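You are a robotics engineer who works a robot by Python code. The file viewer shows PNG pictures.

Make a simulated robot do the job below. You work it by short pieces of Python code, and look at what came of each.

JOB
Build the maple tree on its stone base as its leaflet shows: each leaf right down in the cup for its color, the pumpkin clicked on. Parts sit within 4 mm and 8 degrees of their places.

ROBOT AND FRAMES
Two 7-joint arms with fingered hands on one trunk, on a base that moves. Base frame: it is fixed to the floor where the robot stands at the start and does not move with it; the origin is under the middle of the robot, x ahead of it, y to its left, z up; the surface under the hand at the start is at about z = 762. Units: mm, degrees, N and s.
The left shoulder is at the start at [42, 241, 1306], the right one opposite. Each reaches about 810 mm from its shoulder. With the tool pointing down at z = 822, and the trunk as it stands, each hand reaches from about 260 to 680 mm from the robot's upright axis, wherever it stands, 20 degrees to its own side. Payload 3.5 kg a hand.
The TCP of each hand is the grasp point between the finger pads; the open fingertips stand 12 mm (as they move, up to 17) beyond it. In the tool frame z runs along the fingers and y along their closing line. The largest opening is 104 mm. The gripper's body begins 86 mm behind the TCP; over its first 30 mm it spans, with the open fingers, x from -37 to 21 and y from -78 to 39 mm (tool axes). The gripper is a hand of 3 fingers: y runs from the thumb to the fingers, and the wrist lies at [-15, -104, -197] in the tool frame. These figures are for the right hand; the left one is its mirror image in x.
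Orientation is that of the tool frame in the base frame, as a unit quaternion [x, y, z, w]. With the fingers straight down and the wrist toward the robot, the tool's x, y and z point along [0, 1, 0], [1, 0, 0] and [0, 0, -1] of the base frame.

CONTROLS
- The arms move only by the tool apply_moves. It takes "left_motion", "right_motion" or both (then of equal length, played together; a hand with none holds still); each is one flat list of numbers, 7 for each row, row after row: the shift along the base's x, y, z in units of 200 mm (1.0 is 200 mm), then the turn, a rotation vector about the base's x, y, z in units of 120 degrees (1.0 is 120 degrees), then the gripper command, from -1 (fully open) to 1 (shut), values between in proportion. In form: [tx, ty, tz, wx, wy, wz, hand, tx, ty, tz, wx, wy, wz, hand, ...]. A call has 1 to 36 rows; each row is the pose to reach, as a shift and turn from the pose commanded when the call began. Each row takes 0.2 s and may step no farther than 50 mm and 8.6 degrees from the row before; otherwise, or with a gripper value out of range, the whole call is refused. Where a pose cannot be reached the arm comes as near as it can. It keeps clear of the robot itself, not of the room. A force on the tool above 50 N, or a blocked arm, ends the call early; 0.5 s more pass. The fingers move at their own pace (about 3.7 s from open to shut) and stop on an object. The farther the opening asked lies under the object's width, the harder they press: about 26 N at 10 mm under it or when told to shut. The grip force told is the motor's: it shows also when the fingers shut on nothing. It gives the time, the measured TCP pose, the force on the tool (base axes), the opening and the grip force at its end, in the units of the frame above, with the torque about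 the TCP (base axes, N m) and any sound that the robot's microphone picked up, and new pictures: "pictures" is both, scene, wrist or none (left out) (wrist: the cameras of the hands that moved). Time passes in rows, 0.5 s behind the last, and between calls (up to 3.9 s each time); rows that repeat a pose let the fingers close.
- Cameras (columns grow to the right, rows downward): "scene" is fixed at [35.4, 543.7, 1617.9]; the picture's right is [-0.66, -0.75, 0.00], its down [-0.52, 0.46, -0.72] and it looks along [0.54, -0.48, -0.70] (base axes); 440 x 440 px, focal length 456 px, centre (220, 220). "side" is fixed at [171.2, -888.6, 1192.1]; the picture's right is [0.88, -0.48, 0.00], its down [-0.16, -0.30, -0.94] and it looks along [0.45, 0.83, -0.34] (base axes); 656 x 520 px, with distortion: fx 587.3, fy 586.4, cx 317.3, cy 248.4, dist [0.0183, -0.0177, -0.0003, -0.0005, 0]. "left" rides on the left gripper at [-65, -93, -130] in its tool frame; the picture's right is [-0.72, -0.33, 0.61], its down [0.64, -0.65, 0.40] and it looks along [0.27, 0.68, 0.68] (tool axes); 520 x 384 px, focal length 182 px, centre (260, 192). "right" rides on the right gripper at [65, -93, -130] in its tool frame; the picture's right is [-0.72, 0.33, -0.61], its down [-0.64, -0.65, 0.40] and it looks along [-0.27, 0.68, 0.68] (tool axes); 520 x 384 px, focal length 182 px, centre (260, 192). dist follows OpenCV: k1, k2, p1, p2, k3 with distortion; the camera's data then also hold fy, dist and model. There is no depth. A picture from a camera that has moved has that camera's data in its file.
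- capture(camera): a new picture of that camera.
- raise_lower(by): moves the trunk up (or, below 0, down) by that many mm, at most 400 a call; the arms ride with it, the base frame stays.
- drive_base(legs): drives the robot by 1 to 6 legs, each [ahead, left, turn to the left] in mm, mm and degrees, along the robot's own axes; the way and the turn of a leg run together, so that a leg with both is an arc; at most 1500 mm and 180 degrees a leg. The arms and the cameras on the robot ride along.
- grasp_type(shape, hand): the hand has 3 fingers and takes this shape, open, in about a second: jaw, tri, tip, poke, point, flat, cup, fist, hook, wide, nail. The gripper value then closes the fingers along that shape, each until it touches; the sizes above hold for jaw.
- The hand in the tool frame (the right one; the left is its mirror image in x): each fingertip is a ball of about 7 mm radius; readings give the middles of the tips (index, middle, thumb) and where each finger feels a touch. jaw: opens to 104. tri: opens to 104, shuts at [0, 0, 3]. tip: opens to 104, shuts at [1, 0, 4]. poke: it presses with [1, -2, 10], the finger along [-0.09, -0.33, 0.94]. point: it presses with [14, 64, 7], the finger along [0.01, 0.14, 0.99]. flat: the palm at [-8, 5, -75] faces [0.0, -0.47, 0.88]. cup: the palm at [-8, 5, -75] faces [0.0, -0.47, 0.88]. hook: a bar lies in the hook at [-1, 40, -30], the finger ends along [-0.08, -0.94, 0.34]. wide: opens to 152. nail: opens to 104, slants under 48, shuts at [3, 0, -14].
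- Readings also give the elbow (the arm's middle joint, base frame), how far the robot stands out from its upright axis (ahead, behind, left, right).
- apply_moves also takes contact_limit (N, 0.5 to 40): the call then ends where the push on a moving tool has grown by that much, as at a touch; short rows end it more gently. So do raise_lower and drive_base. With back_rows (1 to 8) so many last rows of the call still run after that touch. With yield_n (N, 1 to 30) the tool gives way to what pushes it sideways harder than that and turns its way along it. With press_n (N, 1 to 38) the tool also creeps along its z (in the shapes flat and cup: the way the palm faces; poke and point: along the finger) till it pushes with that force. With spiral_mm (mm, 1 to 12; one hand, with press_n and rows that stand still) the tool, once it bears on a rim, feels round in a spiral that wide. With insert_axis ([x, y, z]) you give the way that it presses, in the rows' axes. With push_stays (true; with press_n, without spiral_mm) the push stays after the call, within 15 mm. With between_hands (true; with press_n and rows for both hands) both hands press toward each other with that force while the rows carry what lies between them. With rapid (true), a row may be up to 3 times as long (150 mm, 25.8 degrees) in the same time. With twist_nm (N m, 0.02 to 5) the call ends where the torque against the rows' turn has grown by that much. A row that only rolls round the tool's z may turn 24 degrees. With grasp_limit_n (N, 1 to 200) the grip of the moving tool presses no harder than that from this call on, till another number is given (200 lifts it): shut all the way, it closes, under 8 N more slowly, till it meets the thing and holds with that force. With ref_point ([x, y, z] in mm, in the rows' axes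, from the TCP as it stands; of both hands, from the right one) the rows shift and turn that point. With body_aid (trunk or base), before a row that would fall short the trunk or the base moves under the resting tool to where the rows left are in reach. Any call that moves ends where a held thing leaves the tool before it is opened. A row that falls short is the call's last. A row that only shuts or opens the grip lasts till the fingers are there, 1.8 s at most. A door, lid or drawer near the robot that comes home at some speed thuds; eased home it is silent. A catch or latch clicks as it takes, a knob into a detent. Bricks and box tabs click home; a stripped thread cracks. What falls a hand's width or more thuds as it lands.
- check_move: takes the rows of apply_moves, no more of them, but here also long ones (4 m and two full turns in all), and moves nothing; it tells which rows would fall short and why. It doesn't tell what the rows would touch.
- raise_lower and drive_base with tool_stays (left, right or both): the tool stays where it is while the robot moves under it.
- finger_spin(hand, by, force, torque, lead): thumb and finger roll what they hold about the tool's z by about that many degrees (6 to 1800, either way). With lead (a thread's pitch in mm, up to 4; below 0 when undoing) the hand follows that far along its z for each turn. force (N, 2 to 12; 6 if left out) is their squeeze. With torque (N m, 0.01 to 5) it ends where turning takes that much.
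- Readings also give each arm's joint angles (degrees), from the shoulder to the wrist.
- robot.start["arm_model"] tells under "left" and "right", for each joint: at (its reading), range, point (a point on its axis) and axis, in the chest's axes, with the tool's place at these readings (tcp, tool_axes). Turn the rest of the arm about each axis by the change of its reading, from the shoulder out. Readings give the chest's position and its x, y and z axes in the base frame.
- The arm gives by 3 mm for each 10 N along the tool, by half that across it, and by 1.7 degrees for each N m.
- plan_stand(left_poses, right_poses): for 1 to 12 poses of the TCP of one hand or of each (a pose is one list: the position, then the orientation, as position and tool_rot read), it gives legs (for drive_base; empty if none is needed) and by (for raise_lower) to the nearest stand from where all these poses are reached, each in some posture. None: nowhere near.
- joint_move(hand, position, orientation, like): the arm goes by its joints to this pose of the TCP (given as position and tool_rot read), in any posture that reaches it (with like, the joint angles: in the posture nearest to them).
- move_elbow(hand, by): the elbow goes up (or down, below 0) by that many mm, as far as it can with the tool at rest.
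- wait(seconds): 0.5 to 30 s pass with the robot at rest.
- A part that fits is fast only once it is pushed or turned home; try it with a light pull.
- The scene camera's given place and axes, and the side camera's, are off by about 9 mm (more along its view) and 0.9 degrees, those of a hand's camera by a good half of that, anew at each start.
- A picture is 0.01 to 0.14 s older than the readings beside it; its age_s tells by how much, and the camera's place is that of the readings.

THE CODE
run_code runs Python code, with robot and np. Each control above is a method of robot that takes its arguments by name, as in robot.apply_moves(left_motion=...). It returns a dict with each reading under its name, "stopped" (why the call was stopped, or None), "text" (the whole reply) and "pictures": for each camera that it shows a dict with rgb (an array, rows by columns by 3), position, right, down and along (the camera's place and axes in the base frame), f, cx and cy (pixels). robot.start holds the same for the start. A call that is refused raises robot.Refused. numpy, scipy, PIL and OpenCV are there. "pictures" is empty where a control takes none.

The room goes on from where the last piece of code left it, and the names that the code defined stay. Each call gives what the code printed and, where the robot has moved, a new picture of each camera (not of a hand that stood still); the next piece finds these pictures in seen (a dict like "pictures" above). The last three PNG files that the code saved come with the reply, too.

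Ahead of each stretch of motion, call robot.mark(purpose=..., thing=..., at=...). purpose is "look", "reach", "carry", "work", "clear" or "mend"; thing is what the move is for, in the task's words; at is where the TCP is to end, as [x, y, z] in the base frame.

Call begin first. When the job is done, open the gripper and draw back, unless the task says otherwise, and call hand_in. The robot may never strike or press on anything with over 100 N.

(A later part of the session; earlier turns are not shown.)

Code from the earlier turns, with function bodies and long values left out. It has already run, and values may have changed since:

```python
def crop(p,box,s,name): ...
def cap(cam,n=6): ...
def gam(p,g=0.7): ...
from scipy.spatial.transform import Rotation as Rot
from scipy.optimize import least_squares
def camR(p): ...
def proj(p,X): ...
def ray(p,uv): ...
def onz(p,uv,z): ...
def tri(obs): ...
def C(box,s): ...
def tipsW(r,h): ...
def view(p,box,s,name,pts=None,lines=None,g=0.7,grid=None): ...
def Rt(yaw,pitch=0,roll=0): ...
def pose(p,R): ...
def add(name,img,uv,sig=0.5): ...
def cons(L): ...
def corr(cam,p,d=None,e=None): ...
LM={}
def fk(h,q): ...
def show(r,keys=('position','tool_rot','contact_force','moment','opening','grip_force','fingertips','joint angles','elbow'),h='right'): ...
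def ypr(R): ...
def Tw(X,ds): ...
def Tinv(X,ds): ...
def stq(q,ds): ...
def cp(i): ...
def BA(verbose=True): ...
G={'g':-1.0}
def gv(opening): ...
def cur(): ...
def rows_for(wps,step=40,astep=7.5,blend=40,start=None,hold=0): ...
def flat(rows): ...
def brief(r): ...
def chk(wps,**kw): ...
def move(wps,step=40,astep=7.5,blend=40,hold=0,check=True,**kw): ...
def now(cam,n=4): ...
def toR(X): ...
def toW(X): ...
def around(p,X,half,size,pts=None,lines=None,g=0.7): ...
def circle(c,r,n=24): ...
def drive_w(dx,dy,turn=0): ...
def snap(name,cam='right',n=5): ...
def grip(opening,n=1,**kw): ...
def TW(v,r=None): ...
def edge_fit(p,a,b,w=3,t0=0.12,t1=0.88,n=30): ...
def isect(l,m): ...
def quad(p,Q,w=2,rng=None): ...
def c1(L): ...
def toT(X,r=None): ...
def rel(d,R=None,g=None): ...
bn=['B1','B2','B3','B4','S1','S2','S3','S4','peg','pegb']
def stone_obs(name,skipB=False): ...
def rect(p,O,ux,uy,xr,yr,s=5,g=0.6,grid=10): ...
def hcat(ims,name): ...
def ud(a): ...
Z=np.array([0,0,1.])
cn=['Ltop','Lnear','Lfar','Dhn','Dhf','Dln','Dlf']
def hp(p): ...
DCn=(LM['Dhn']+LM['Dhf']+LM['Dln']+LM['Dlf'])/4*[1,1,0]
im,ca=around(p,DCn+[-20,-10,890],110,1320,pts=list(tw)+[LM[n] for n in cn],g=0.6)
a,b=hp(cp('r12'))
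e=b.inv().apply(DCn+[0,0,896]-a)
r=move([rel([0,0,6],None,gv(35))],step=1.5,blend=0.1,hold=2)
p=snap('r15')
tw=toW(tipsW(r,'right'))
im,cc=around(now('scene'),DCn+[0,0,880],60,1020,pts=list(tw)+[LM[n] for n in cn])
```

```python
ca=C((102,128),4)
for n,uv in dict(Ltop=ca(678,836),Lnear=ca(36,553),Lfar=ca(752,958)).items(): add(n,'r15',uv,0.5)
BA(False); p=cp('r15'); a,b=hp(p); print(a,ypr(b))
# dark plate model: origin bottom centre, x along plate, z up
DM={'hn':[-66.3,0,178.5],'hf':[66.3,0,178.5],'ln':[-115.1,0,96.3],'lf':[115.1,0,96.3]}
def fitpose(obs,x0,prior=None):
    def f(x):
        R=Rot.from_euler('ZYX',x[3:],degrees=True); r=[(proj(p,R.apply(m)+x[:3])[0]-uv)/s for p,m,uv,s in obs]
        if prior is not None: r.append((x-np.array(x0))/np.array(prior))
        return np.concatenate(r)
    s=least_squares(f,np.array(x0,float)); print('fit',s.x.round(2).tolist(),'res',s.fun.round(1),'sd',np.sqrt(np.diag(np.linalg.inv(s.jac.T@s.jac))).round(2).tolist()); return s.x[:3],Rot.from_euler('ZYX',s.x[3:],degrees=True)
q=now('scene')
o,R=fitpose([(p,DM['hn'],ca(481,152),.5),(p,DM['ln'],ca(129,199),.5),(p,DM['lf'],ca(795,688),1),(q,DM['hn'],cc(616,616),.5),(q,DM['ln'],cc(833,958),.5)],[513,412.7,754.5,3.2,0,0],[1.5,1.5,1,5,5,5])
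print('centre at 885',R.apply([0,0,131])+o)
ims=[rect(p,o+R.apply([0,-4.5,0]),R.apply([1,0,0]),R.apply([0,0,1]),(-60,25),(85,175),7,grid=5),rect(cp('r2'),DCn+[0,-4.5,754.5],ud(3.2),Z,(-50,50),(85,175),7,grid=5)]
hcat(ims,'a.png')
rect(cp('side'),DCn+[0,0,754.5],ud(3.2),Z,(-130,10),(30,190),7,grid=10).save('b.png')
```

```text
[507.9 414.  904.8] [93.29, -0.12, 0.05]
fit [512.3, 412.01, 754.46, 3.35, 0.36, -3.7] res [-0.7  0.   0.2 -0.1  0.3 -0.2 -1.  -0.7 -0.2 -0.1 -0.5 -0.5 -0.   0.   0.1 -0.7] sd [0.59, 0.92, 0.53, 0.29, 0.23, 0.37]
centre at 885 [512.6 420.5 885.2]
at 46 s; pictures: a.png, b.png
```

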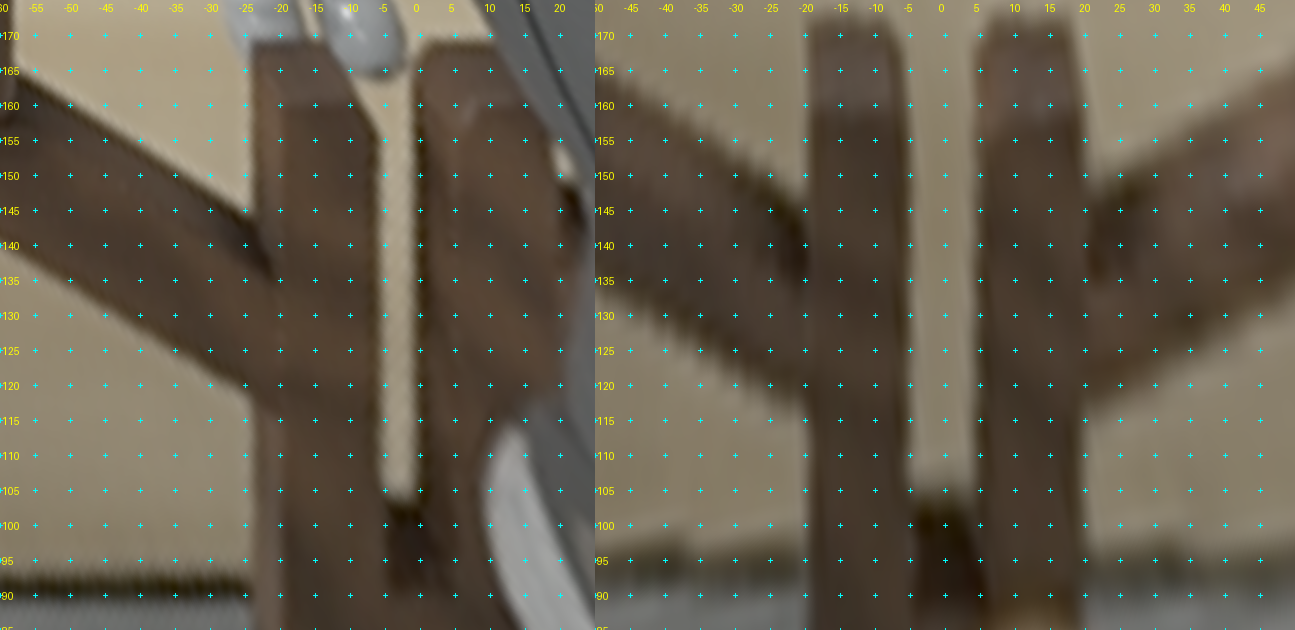

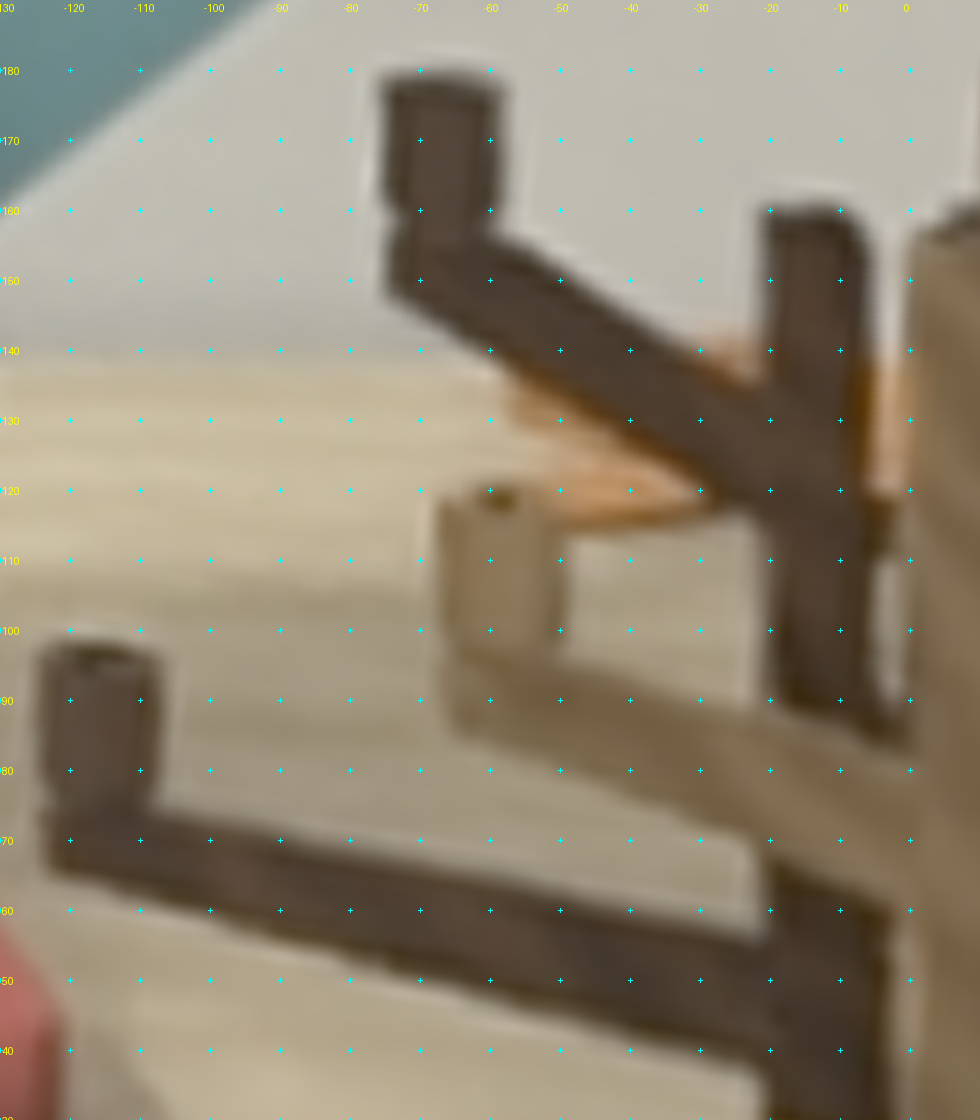

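```python
T=o+ud(3.2)*16+ud(93.2)*1.8; T[2]=886; d=T-a; print(T,d)
robot.mark(purpose='mend',thing='dark trunk plate',at=[float(x) for x in T])
r=move([rel(d,None,gv(28))],step=9,blend=1,contact_limit=4)
p=snap('r16'); tw=toW(tipsW(r,'right'))
def dark_lines(o,R,y=-4):
    half=[(0,0),(20,0),(20,38),(124,67),(124,74),(107,74),(20,56),(20,115),(75,148),(75,156),(58,156),(20,134),(20,160),(8,160),(5,155),(5,90),(0,90)]
    return [np.array([o+R.apply([s*x,y,z]) for x,z in half]) for s in(1,-1)]
view(p,(62,98,362,384),4.4,'a.png',pts=list(tw)+[LM[n] for n in cn[:3]]+[o+R.apply(m) for m in DM.values()],lines=dark_lines(o,R),g=0.6)
print(R.inv().apply(tw-o))
```

```text
[528.2 414.7 886. ] [ 20.3   0.7 -18.8]
t 47.9 stop: None | pos [527.5, 416.0, 885.9] ypr [93.32, -0.11, 0.0] F [0.8, 0.3, 1.1] M [-0.04, 0.01, -0.02] open 28.2 grip 0.2
    tips [[5.8, 20.5, 4.2], [-10.7, 20.6, 3.5], [-0.1, -22.0, 3.0]] q [49.4, 4.5, -36.7, 51.1, 39.7, -54.0, -19.4] elbow [477.5, 41.1, 1112.7] chest [127.3, -11.3, 1307.7]
     right joints allow a turn about the tool's z of [80.0, -20.0]
[[  8.7  15.4 128.5]
 [ 25.2  15.4 129.3]
 [ 14.5 -27.1 127.1]]
at 48 s; pictures: scene, right, side, a.png
```

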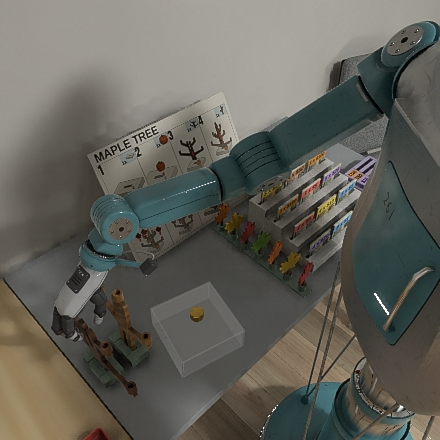

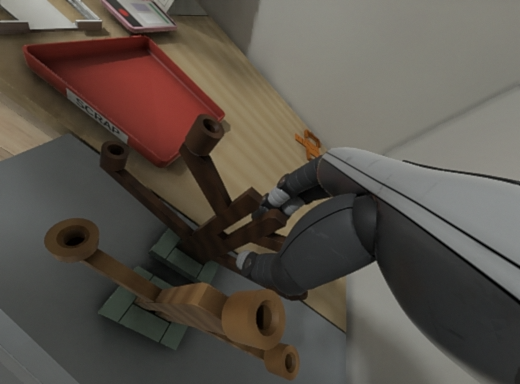

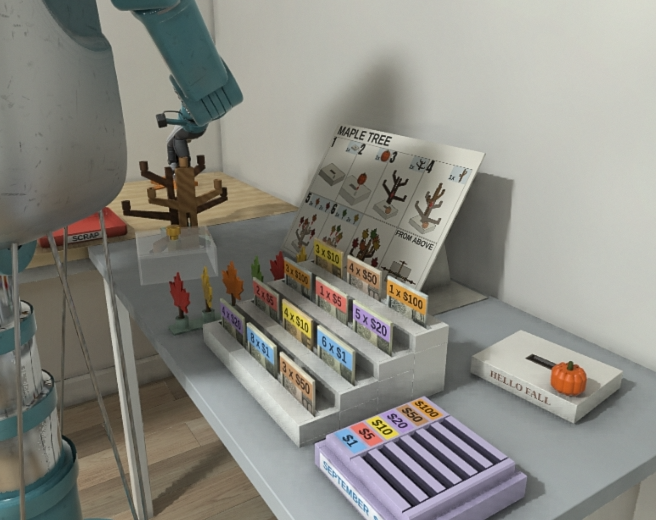

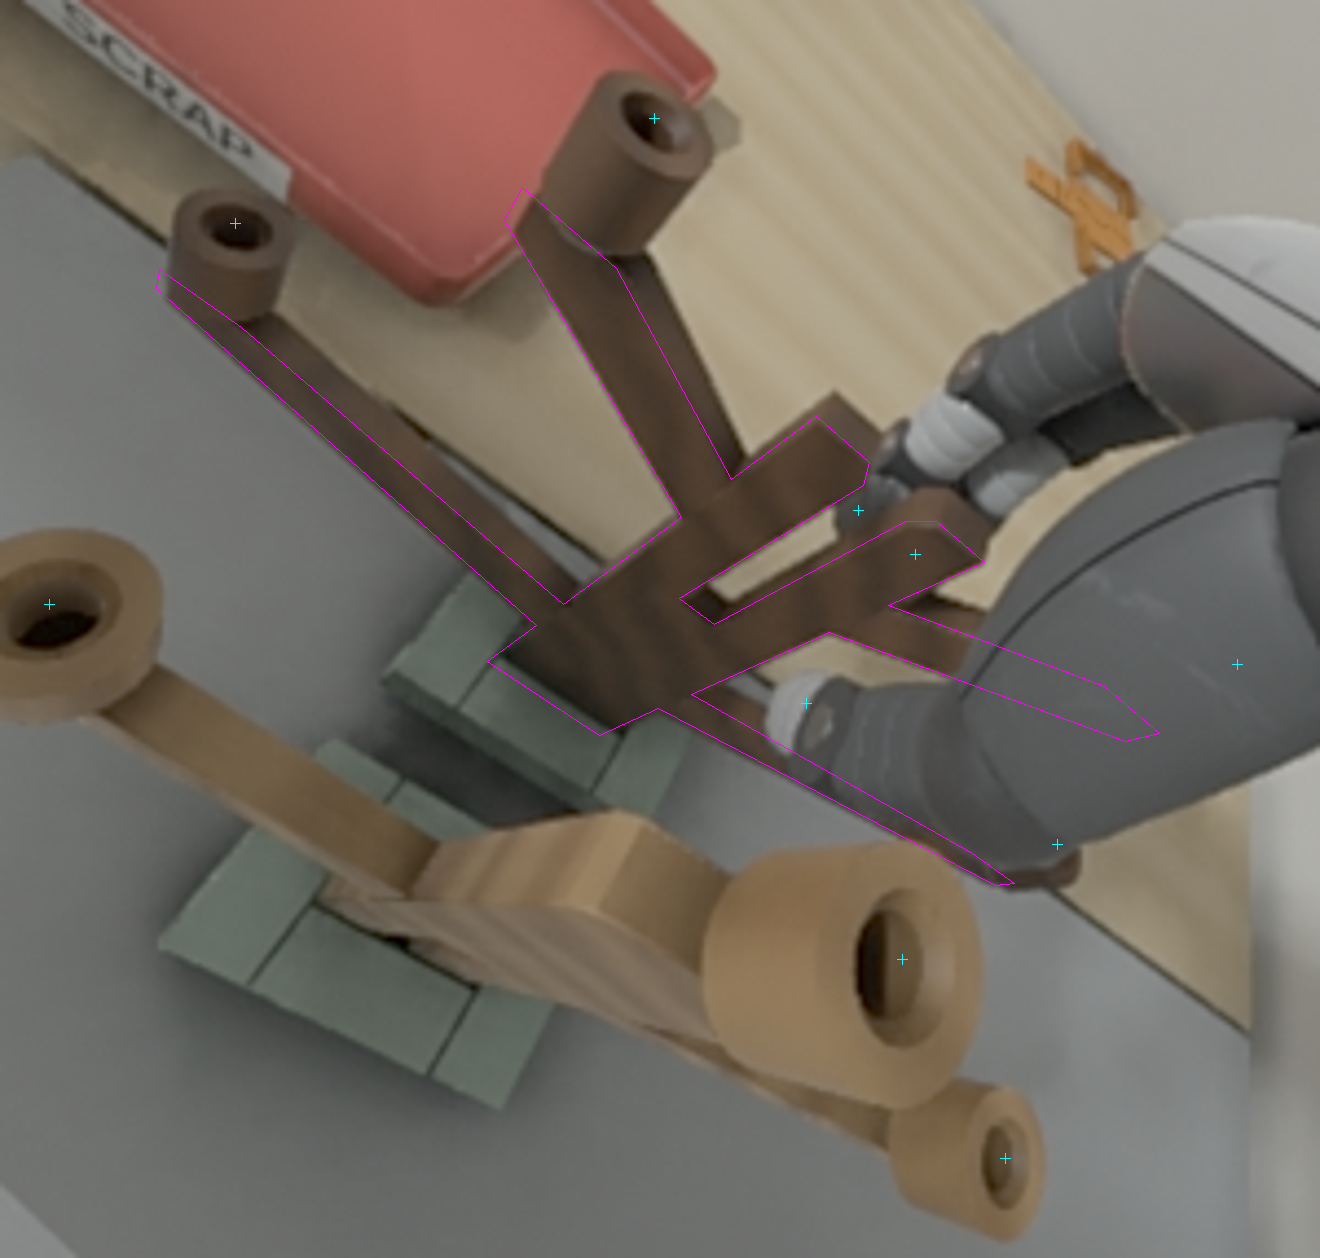

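```python
row=[1.6/200,-2/200,0,0,0,0,1.0]
r=robot.apply_moves(right_motion=row*8,grasp_limit_n=14); G['g']=1.0; brief(r)
p=snap('r17'); tw=toW(tipsW(r,'right'))
R0=Rot.from_euler('z',3.2,degrees=True)
view(p,(62,98,362,384),4.4,'a.png',pts=list(tw)+[LM[n] for n in cn[:3]]+[o+R0.apply(m) for m in DM.values()],lines=dark_lines(o,R0),g=0.6)
q=now('scene'); im,cc=around(q,DCn+[0,0,880],60,1020,pts=list(tw)+[o+R0.apply(m) for m in DM.values()]); im.save('c.png')
```

```text
t 49.8 stop: None | pos [529.4, 412.7, 885.9] ypr [93.32, -0.11, 0.0] F [-0.6, 0.1, -0.5] M [0.0, 0.01, -0.02] open 5.3 grip 14.2
    tips [[5.4, 7.4, 3.4], [-11.0, 7.3, 4.5], [-0.2, -12.4, 1.1]] q [49.2, 4.8, -36.6, 51.4, 39.8, -54.0, -19.5] elbow [477.0, 41.0, 1114.3] chest [127.3, -11.2, 1307.7]
     left_mean force [0.24, -0.16, -0.19]
     right_mean force [0.02, 0.31, 0.01]
     right_touch [[5.1, 2.8, 3.5], [-11.6, 2.0, 4.1], [0.1, -5.9, 1.9]]
     right joints allow a turn about the tool's z of [80.0, -20.0]
box (33, 273) s 8.5
at 50 s; pictures: scene, right, side, a.png, c.png
```

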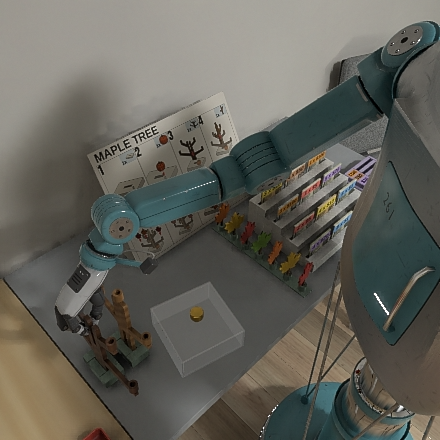

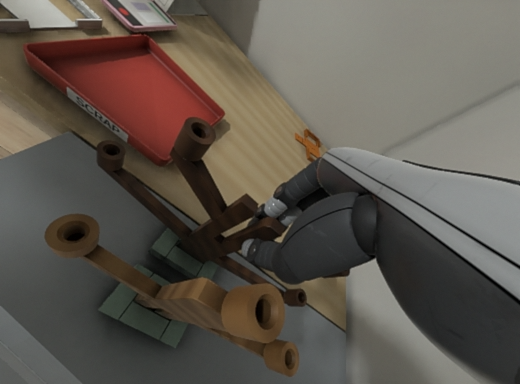

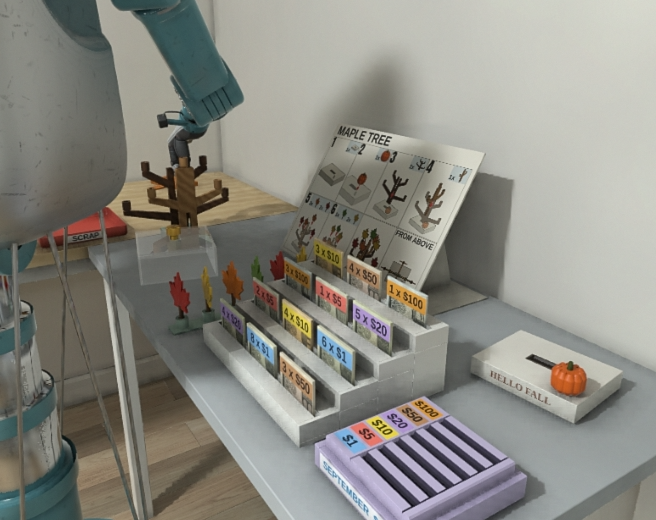

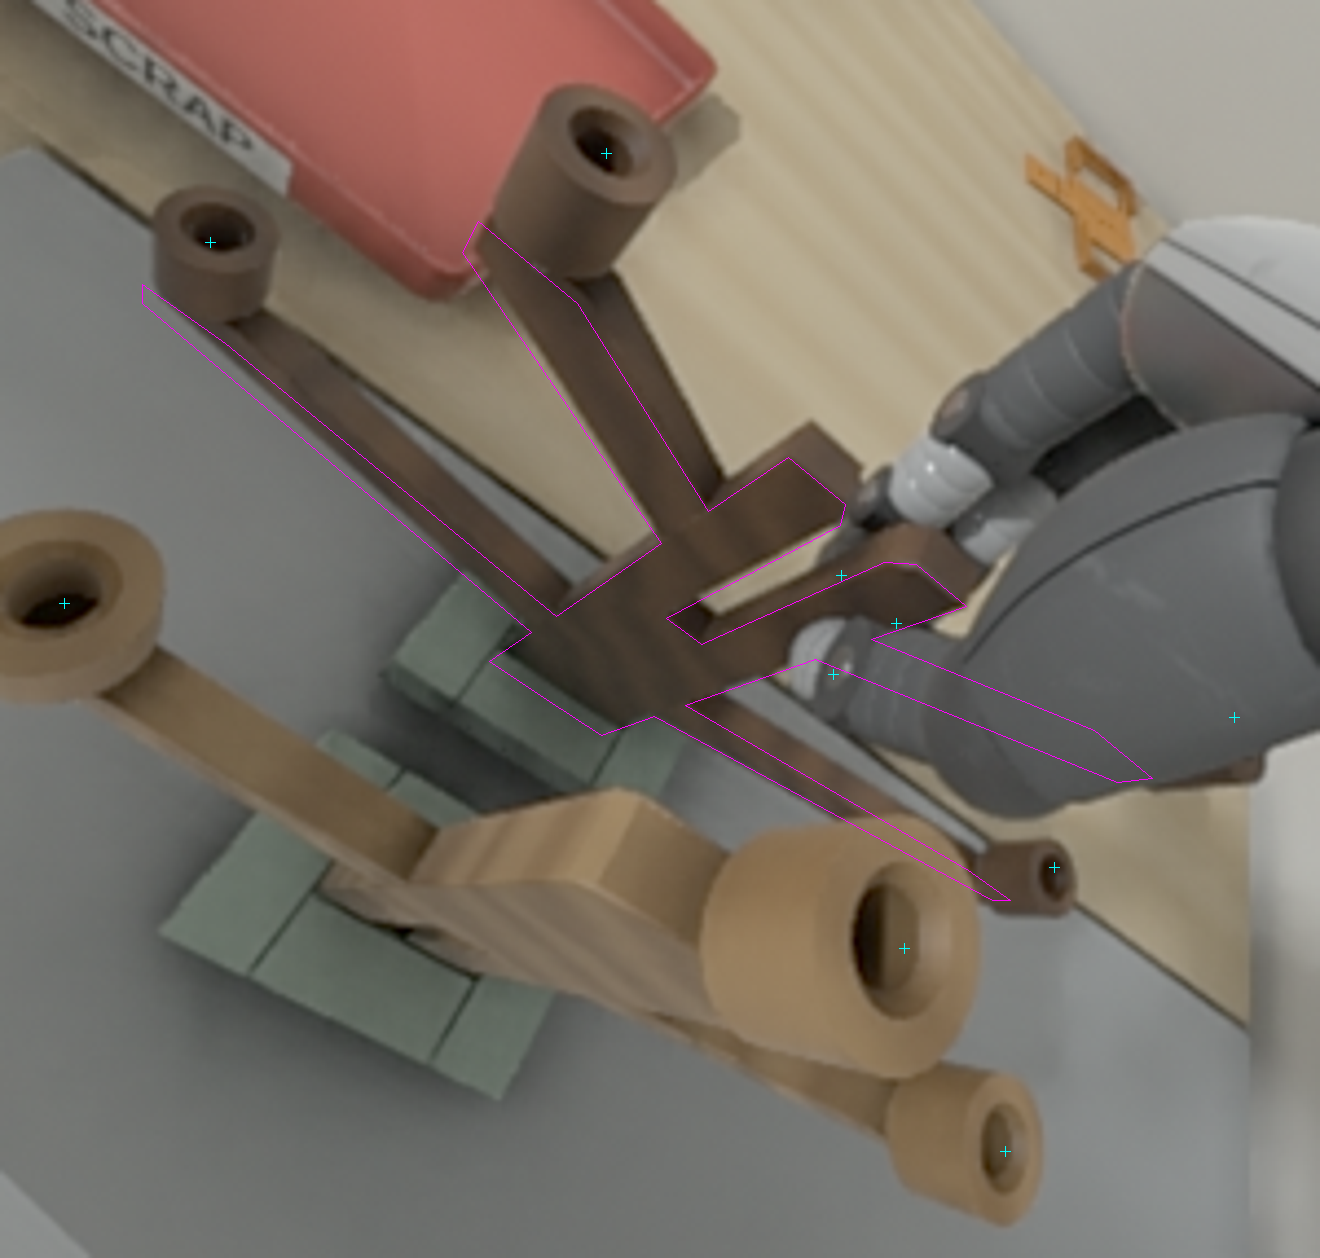

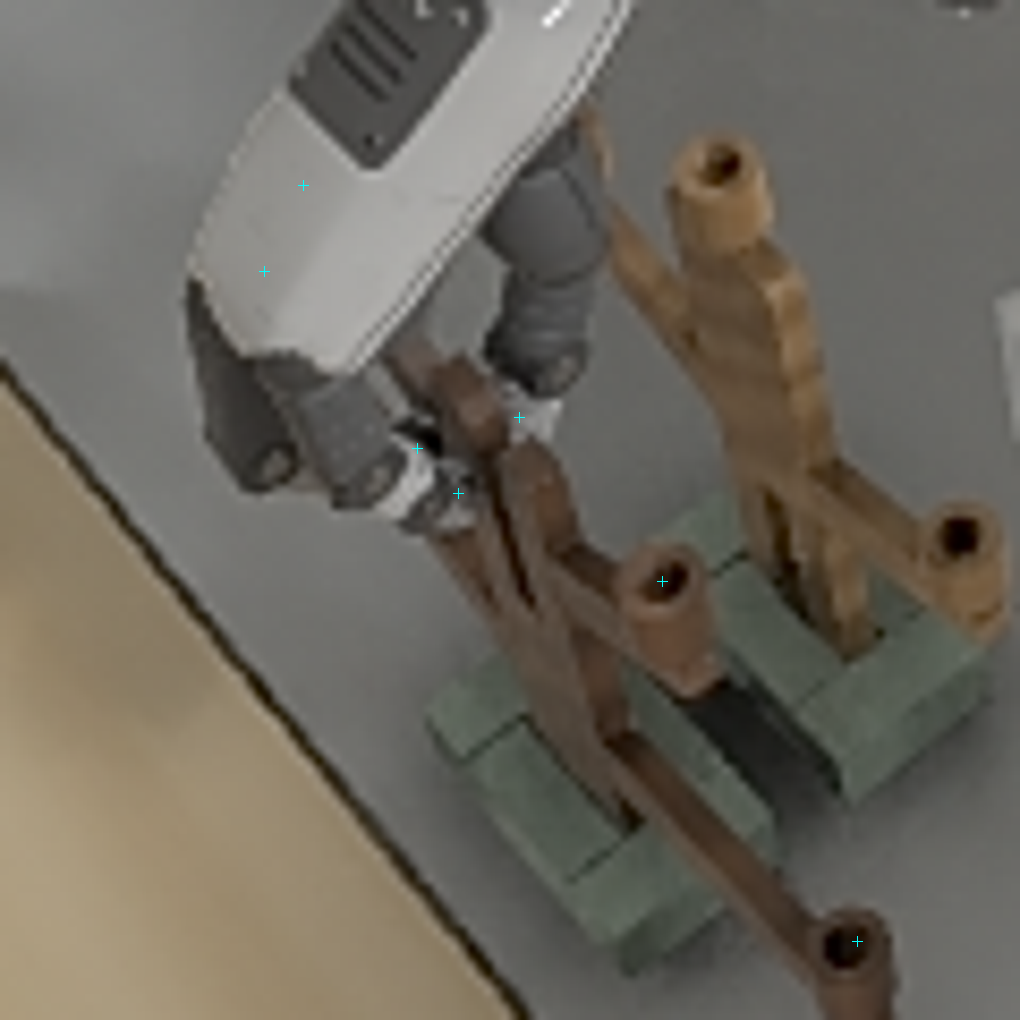

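```python
def move_rows(P,R=None,g=None,**kw):
    """explicit offsets from the present pose"""
    p0,R0=cur(); rows=[]; g=G['g'] if g is None else g
    for i,d in enumerate(P):
        w=np.zeros(3) if R is None else np.degrees((R*R0.inv()).as_rotvec())*(i+1)/len(P)
        rows.append(list(np.array(d,float)/200)+list(w/120)+[g])
    r=robot.apply_moves(right_motion=flat(rows),**kw); G['g']=g; brief(r); return r
robot.mark(purpose='carry',thing='dark trunk plate',at=[770,-447,886])
r=move_rows([[0,0,z] for z in(5,13,24,40,62,90,120,150)]+[[1,-3,178],[3,-8,200],[5,-14,212]])
p=snap('r18'); q=snap('sc18','scene'); s=snap('sd18','side'); tw=toW(tipsW(r,'right'))
o2=o+[5,-14,212]
view(p,(62,98,362,384),4.4,'a.png',pts=[o2+R0.apply(m) for m in DM.values()],lines=dark_lines(o2,R0),g=0.6)
im,cc=around(q,o2+[0,0,100],70,980,pts=[o2+R0.apply(m) for m in DM.values()],lines=dark_lines(o2,R0,4)); im.save('b.png')
```

```text
t 52.5 stop: None | pos [534.8, 399.0, 1098.3] ypr [93.32, -0.12, -0.11] F [0.6, -0.5, -0.7] M [-0.02, 0.0, 0.0] open 4.5 grip 14.2
    tips [[6.1, 6.4, 3.9], [-11.0, 7.3, 4.5], [-0.2, -12.4, 1.1]] q [62.4, 11.7, -34.1, 76.9, 44.6, -84.5, -4.5] elbow [531.5, 47.7, 1169.9] chest [127.6, -11.6, 1305.8]
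     right_touch [[6.0, 3.3, 4.9], [-11.9, 1.8, 3.4], [0.3, -5.3, 3.4]]
     right joints allow a turn about the tool's z of [110.0, -50.0]
box (10, 192) s 7.0
at 53 s; pictures: scene, right, side, a.png, b.png
```

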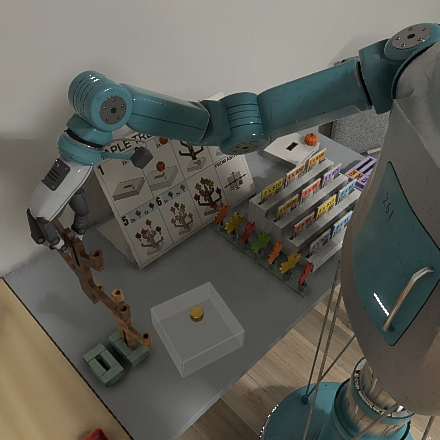

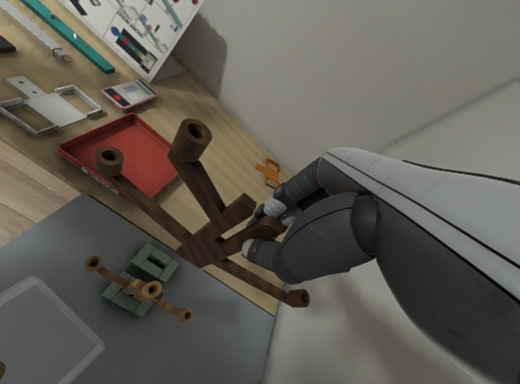

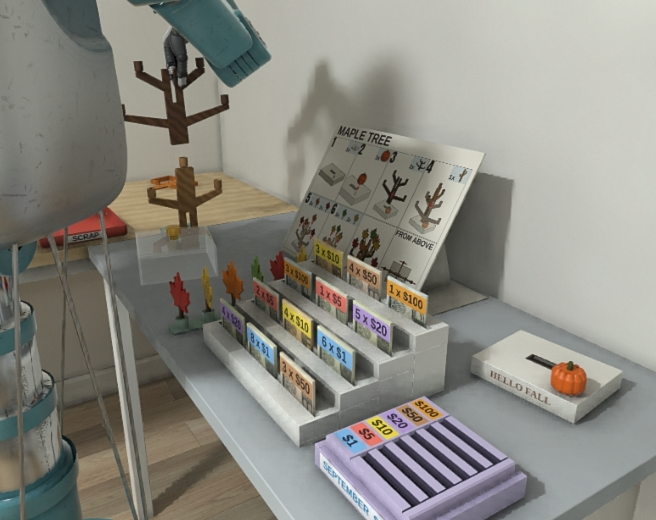

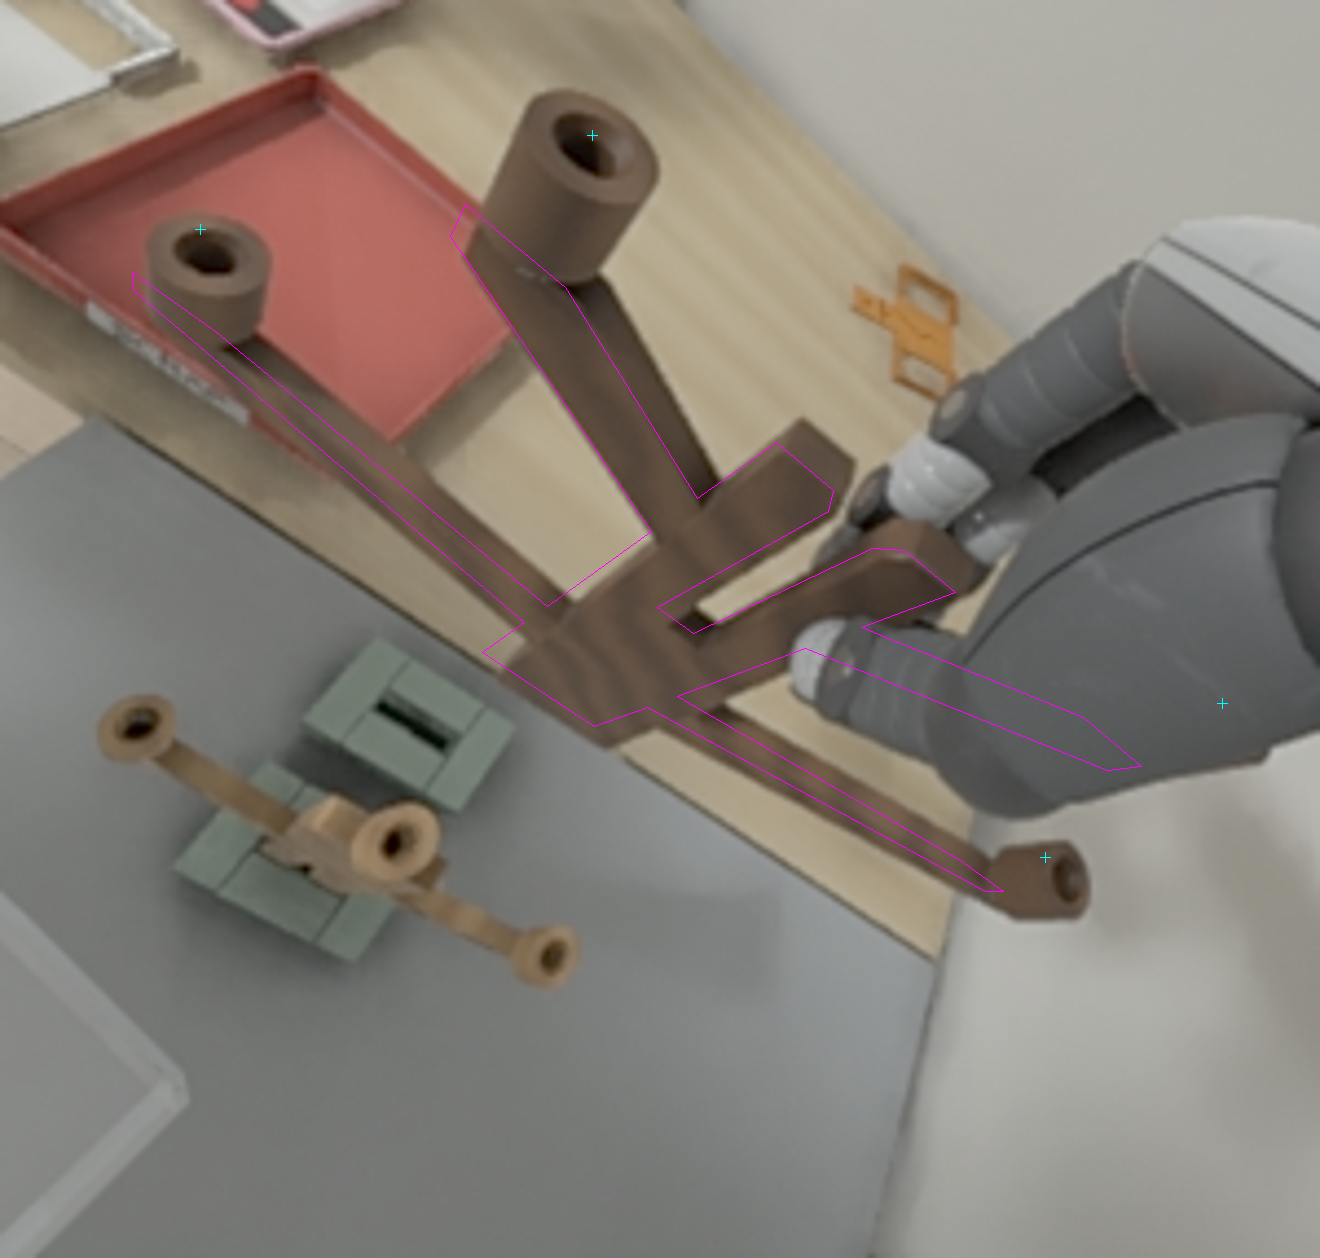

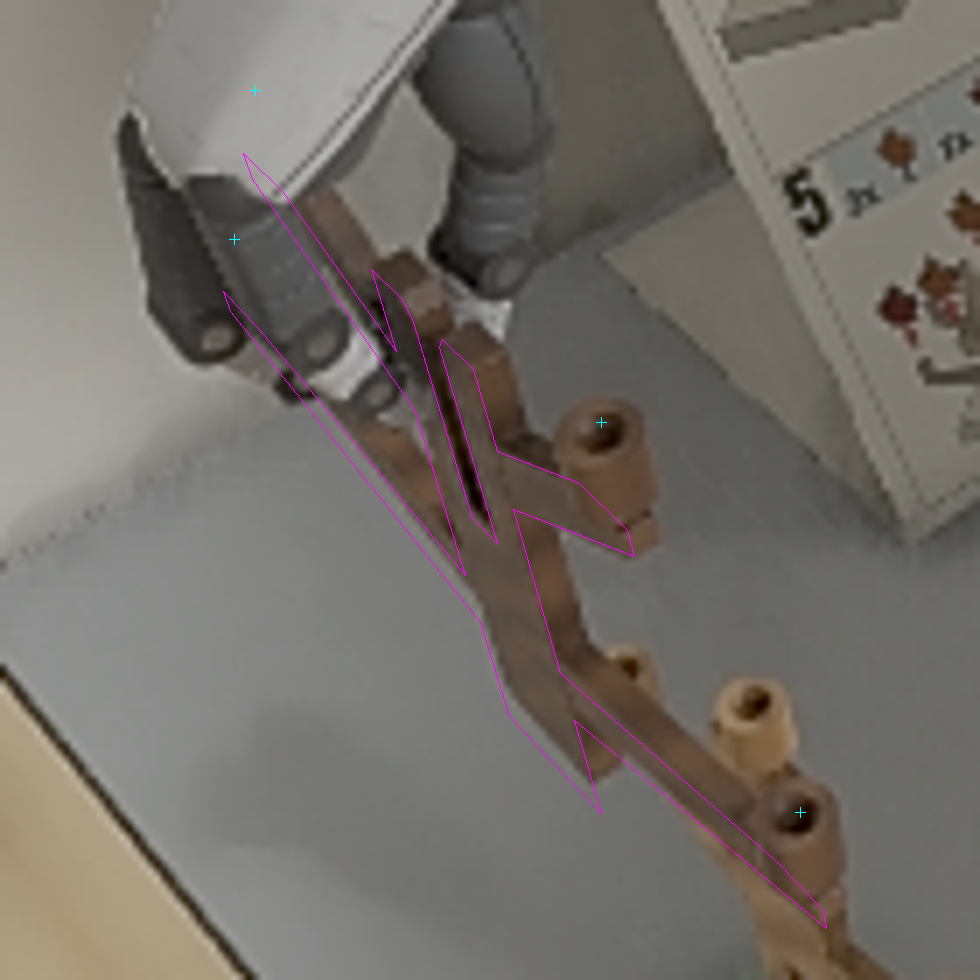

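```python
YS=11.4
T=toR(LM['slot'])-Rt(YS).apply([15,-2,0]); print(T)
r=move([([600,250,1100],Rt(70),None),([665,-80,1085],Rt(28),None),([745,-400,1060],Rt(YS),None),([T[0],T[1],1000],None,None),([T[0],T[1],935],None,None)],step=42,blend=45)
p=snap('r19'); q=snap('sc19','scene'); s=snap('sd19','side')
o2=TW([17,-2,131.5]); R2=Rot.from_euler('z',YS-90,degrees=True)
view(p,(62,98,362,384),4.4,'a.png',pts=[o2+R2.apply(m) for m in DM.values()]+[LM[n] for n in bn[:8]],g=0.6)
im,cb=around(s,o2+[0,0,75],110,1320,pts=[o2+R2.apply(m) for m in DM.values()]+[LM[n] for n in bn[:8]]); im.save('b.png')
im,cc=around(q,o2+[0,0,75],55,990,pts=[o2+R2.apply(m) for m in DM.values()]+[LM[n] for n in bn[:8]]); im.save('c.png')
```

```text
[ 770.7 -445.2  777.4]
t 58.0 stop: None | pos [771.2, -443.5, 935.8] ypr [11.28, -0.02, -0.16] F [0.0, -0.1, -1.1] M [-0.04, -0.01, 0.01] open 4.3 grip 14.0
    tips [[6.1, 6.4, 3.9], [-9.9, 8.5, 3.2], [-0.5, -10.4, 1.8]] q [-27.2, 36.0, 84.0, 68.9, 56.5, -69.6, -37.6] elbow [423.3, -350.3, 1108.2] chest [127.5, -11.8, 1306.2]
     right_touch [[4.7, 3.1, 3.9], [-10.9, 3.5, 3.1], [-1.2, -5.9, 2.9]]
     right joints allow a turn about the tool's z of [140.0, -40.0]
box (444, 182) s 6.0
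box (240, 64) s 9.0
at 58 s; pictures: scene, right, side, a.png, b.png, c.png
```

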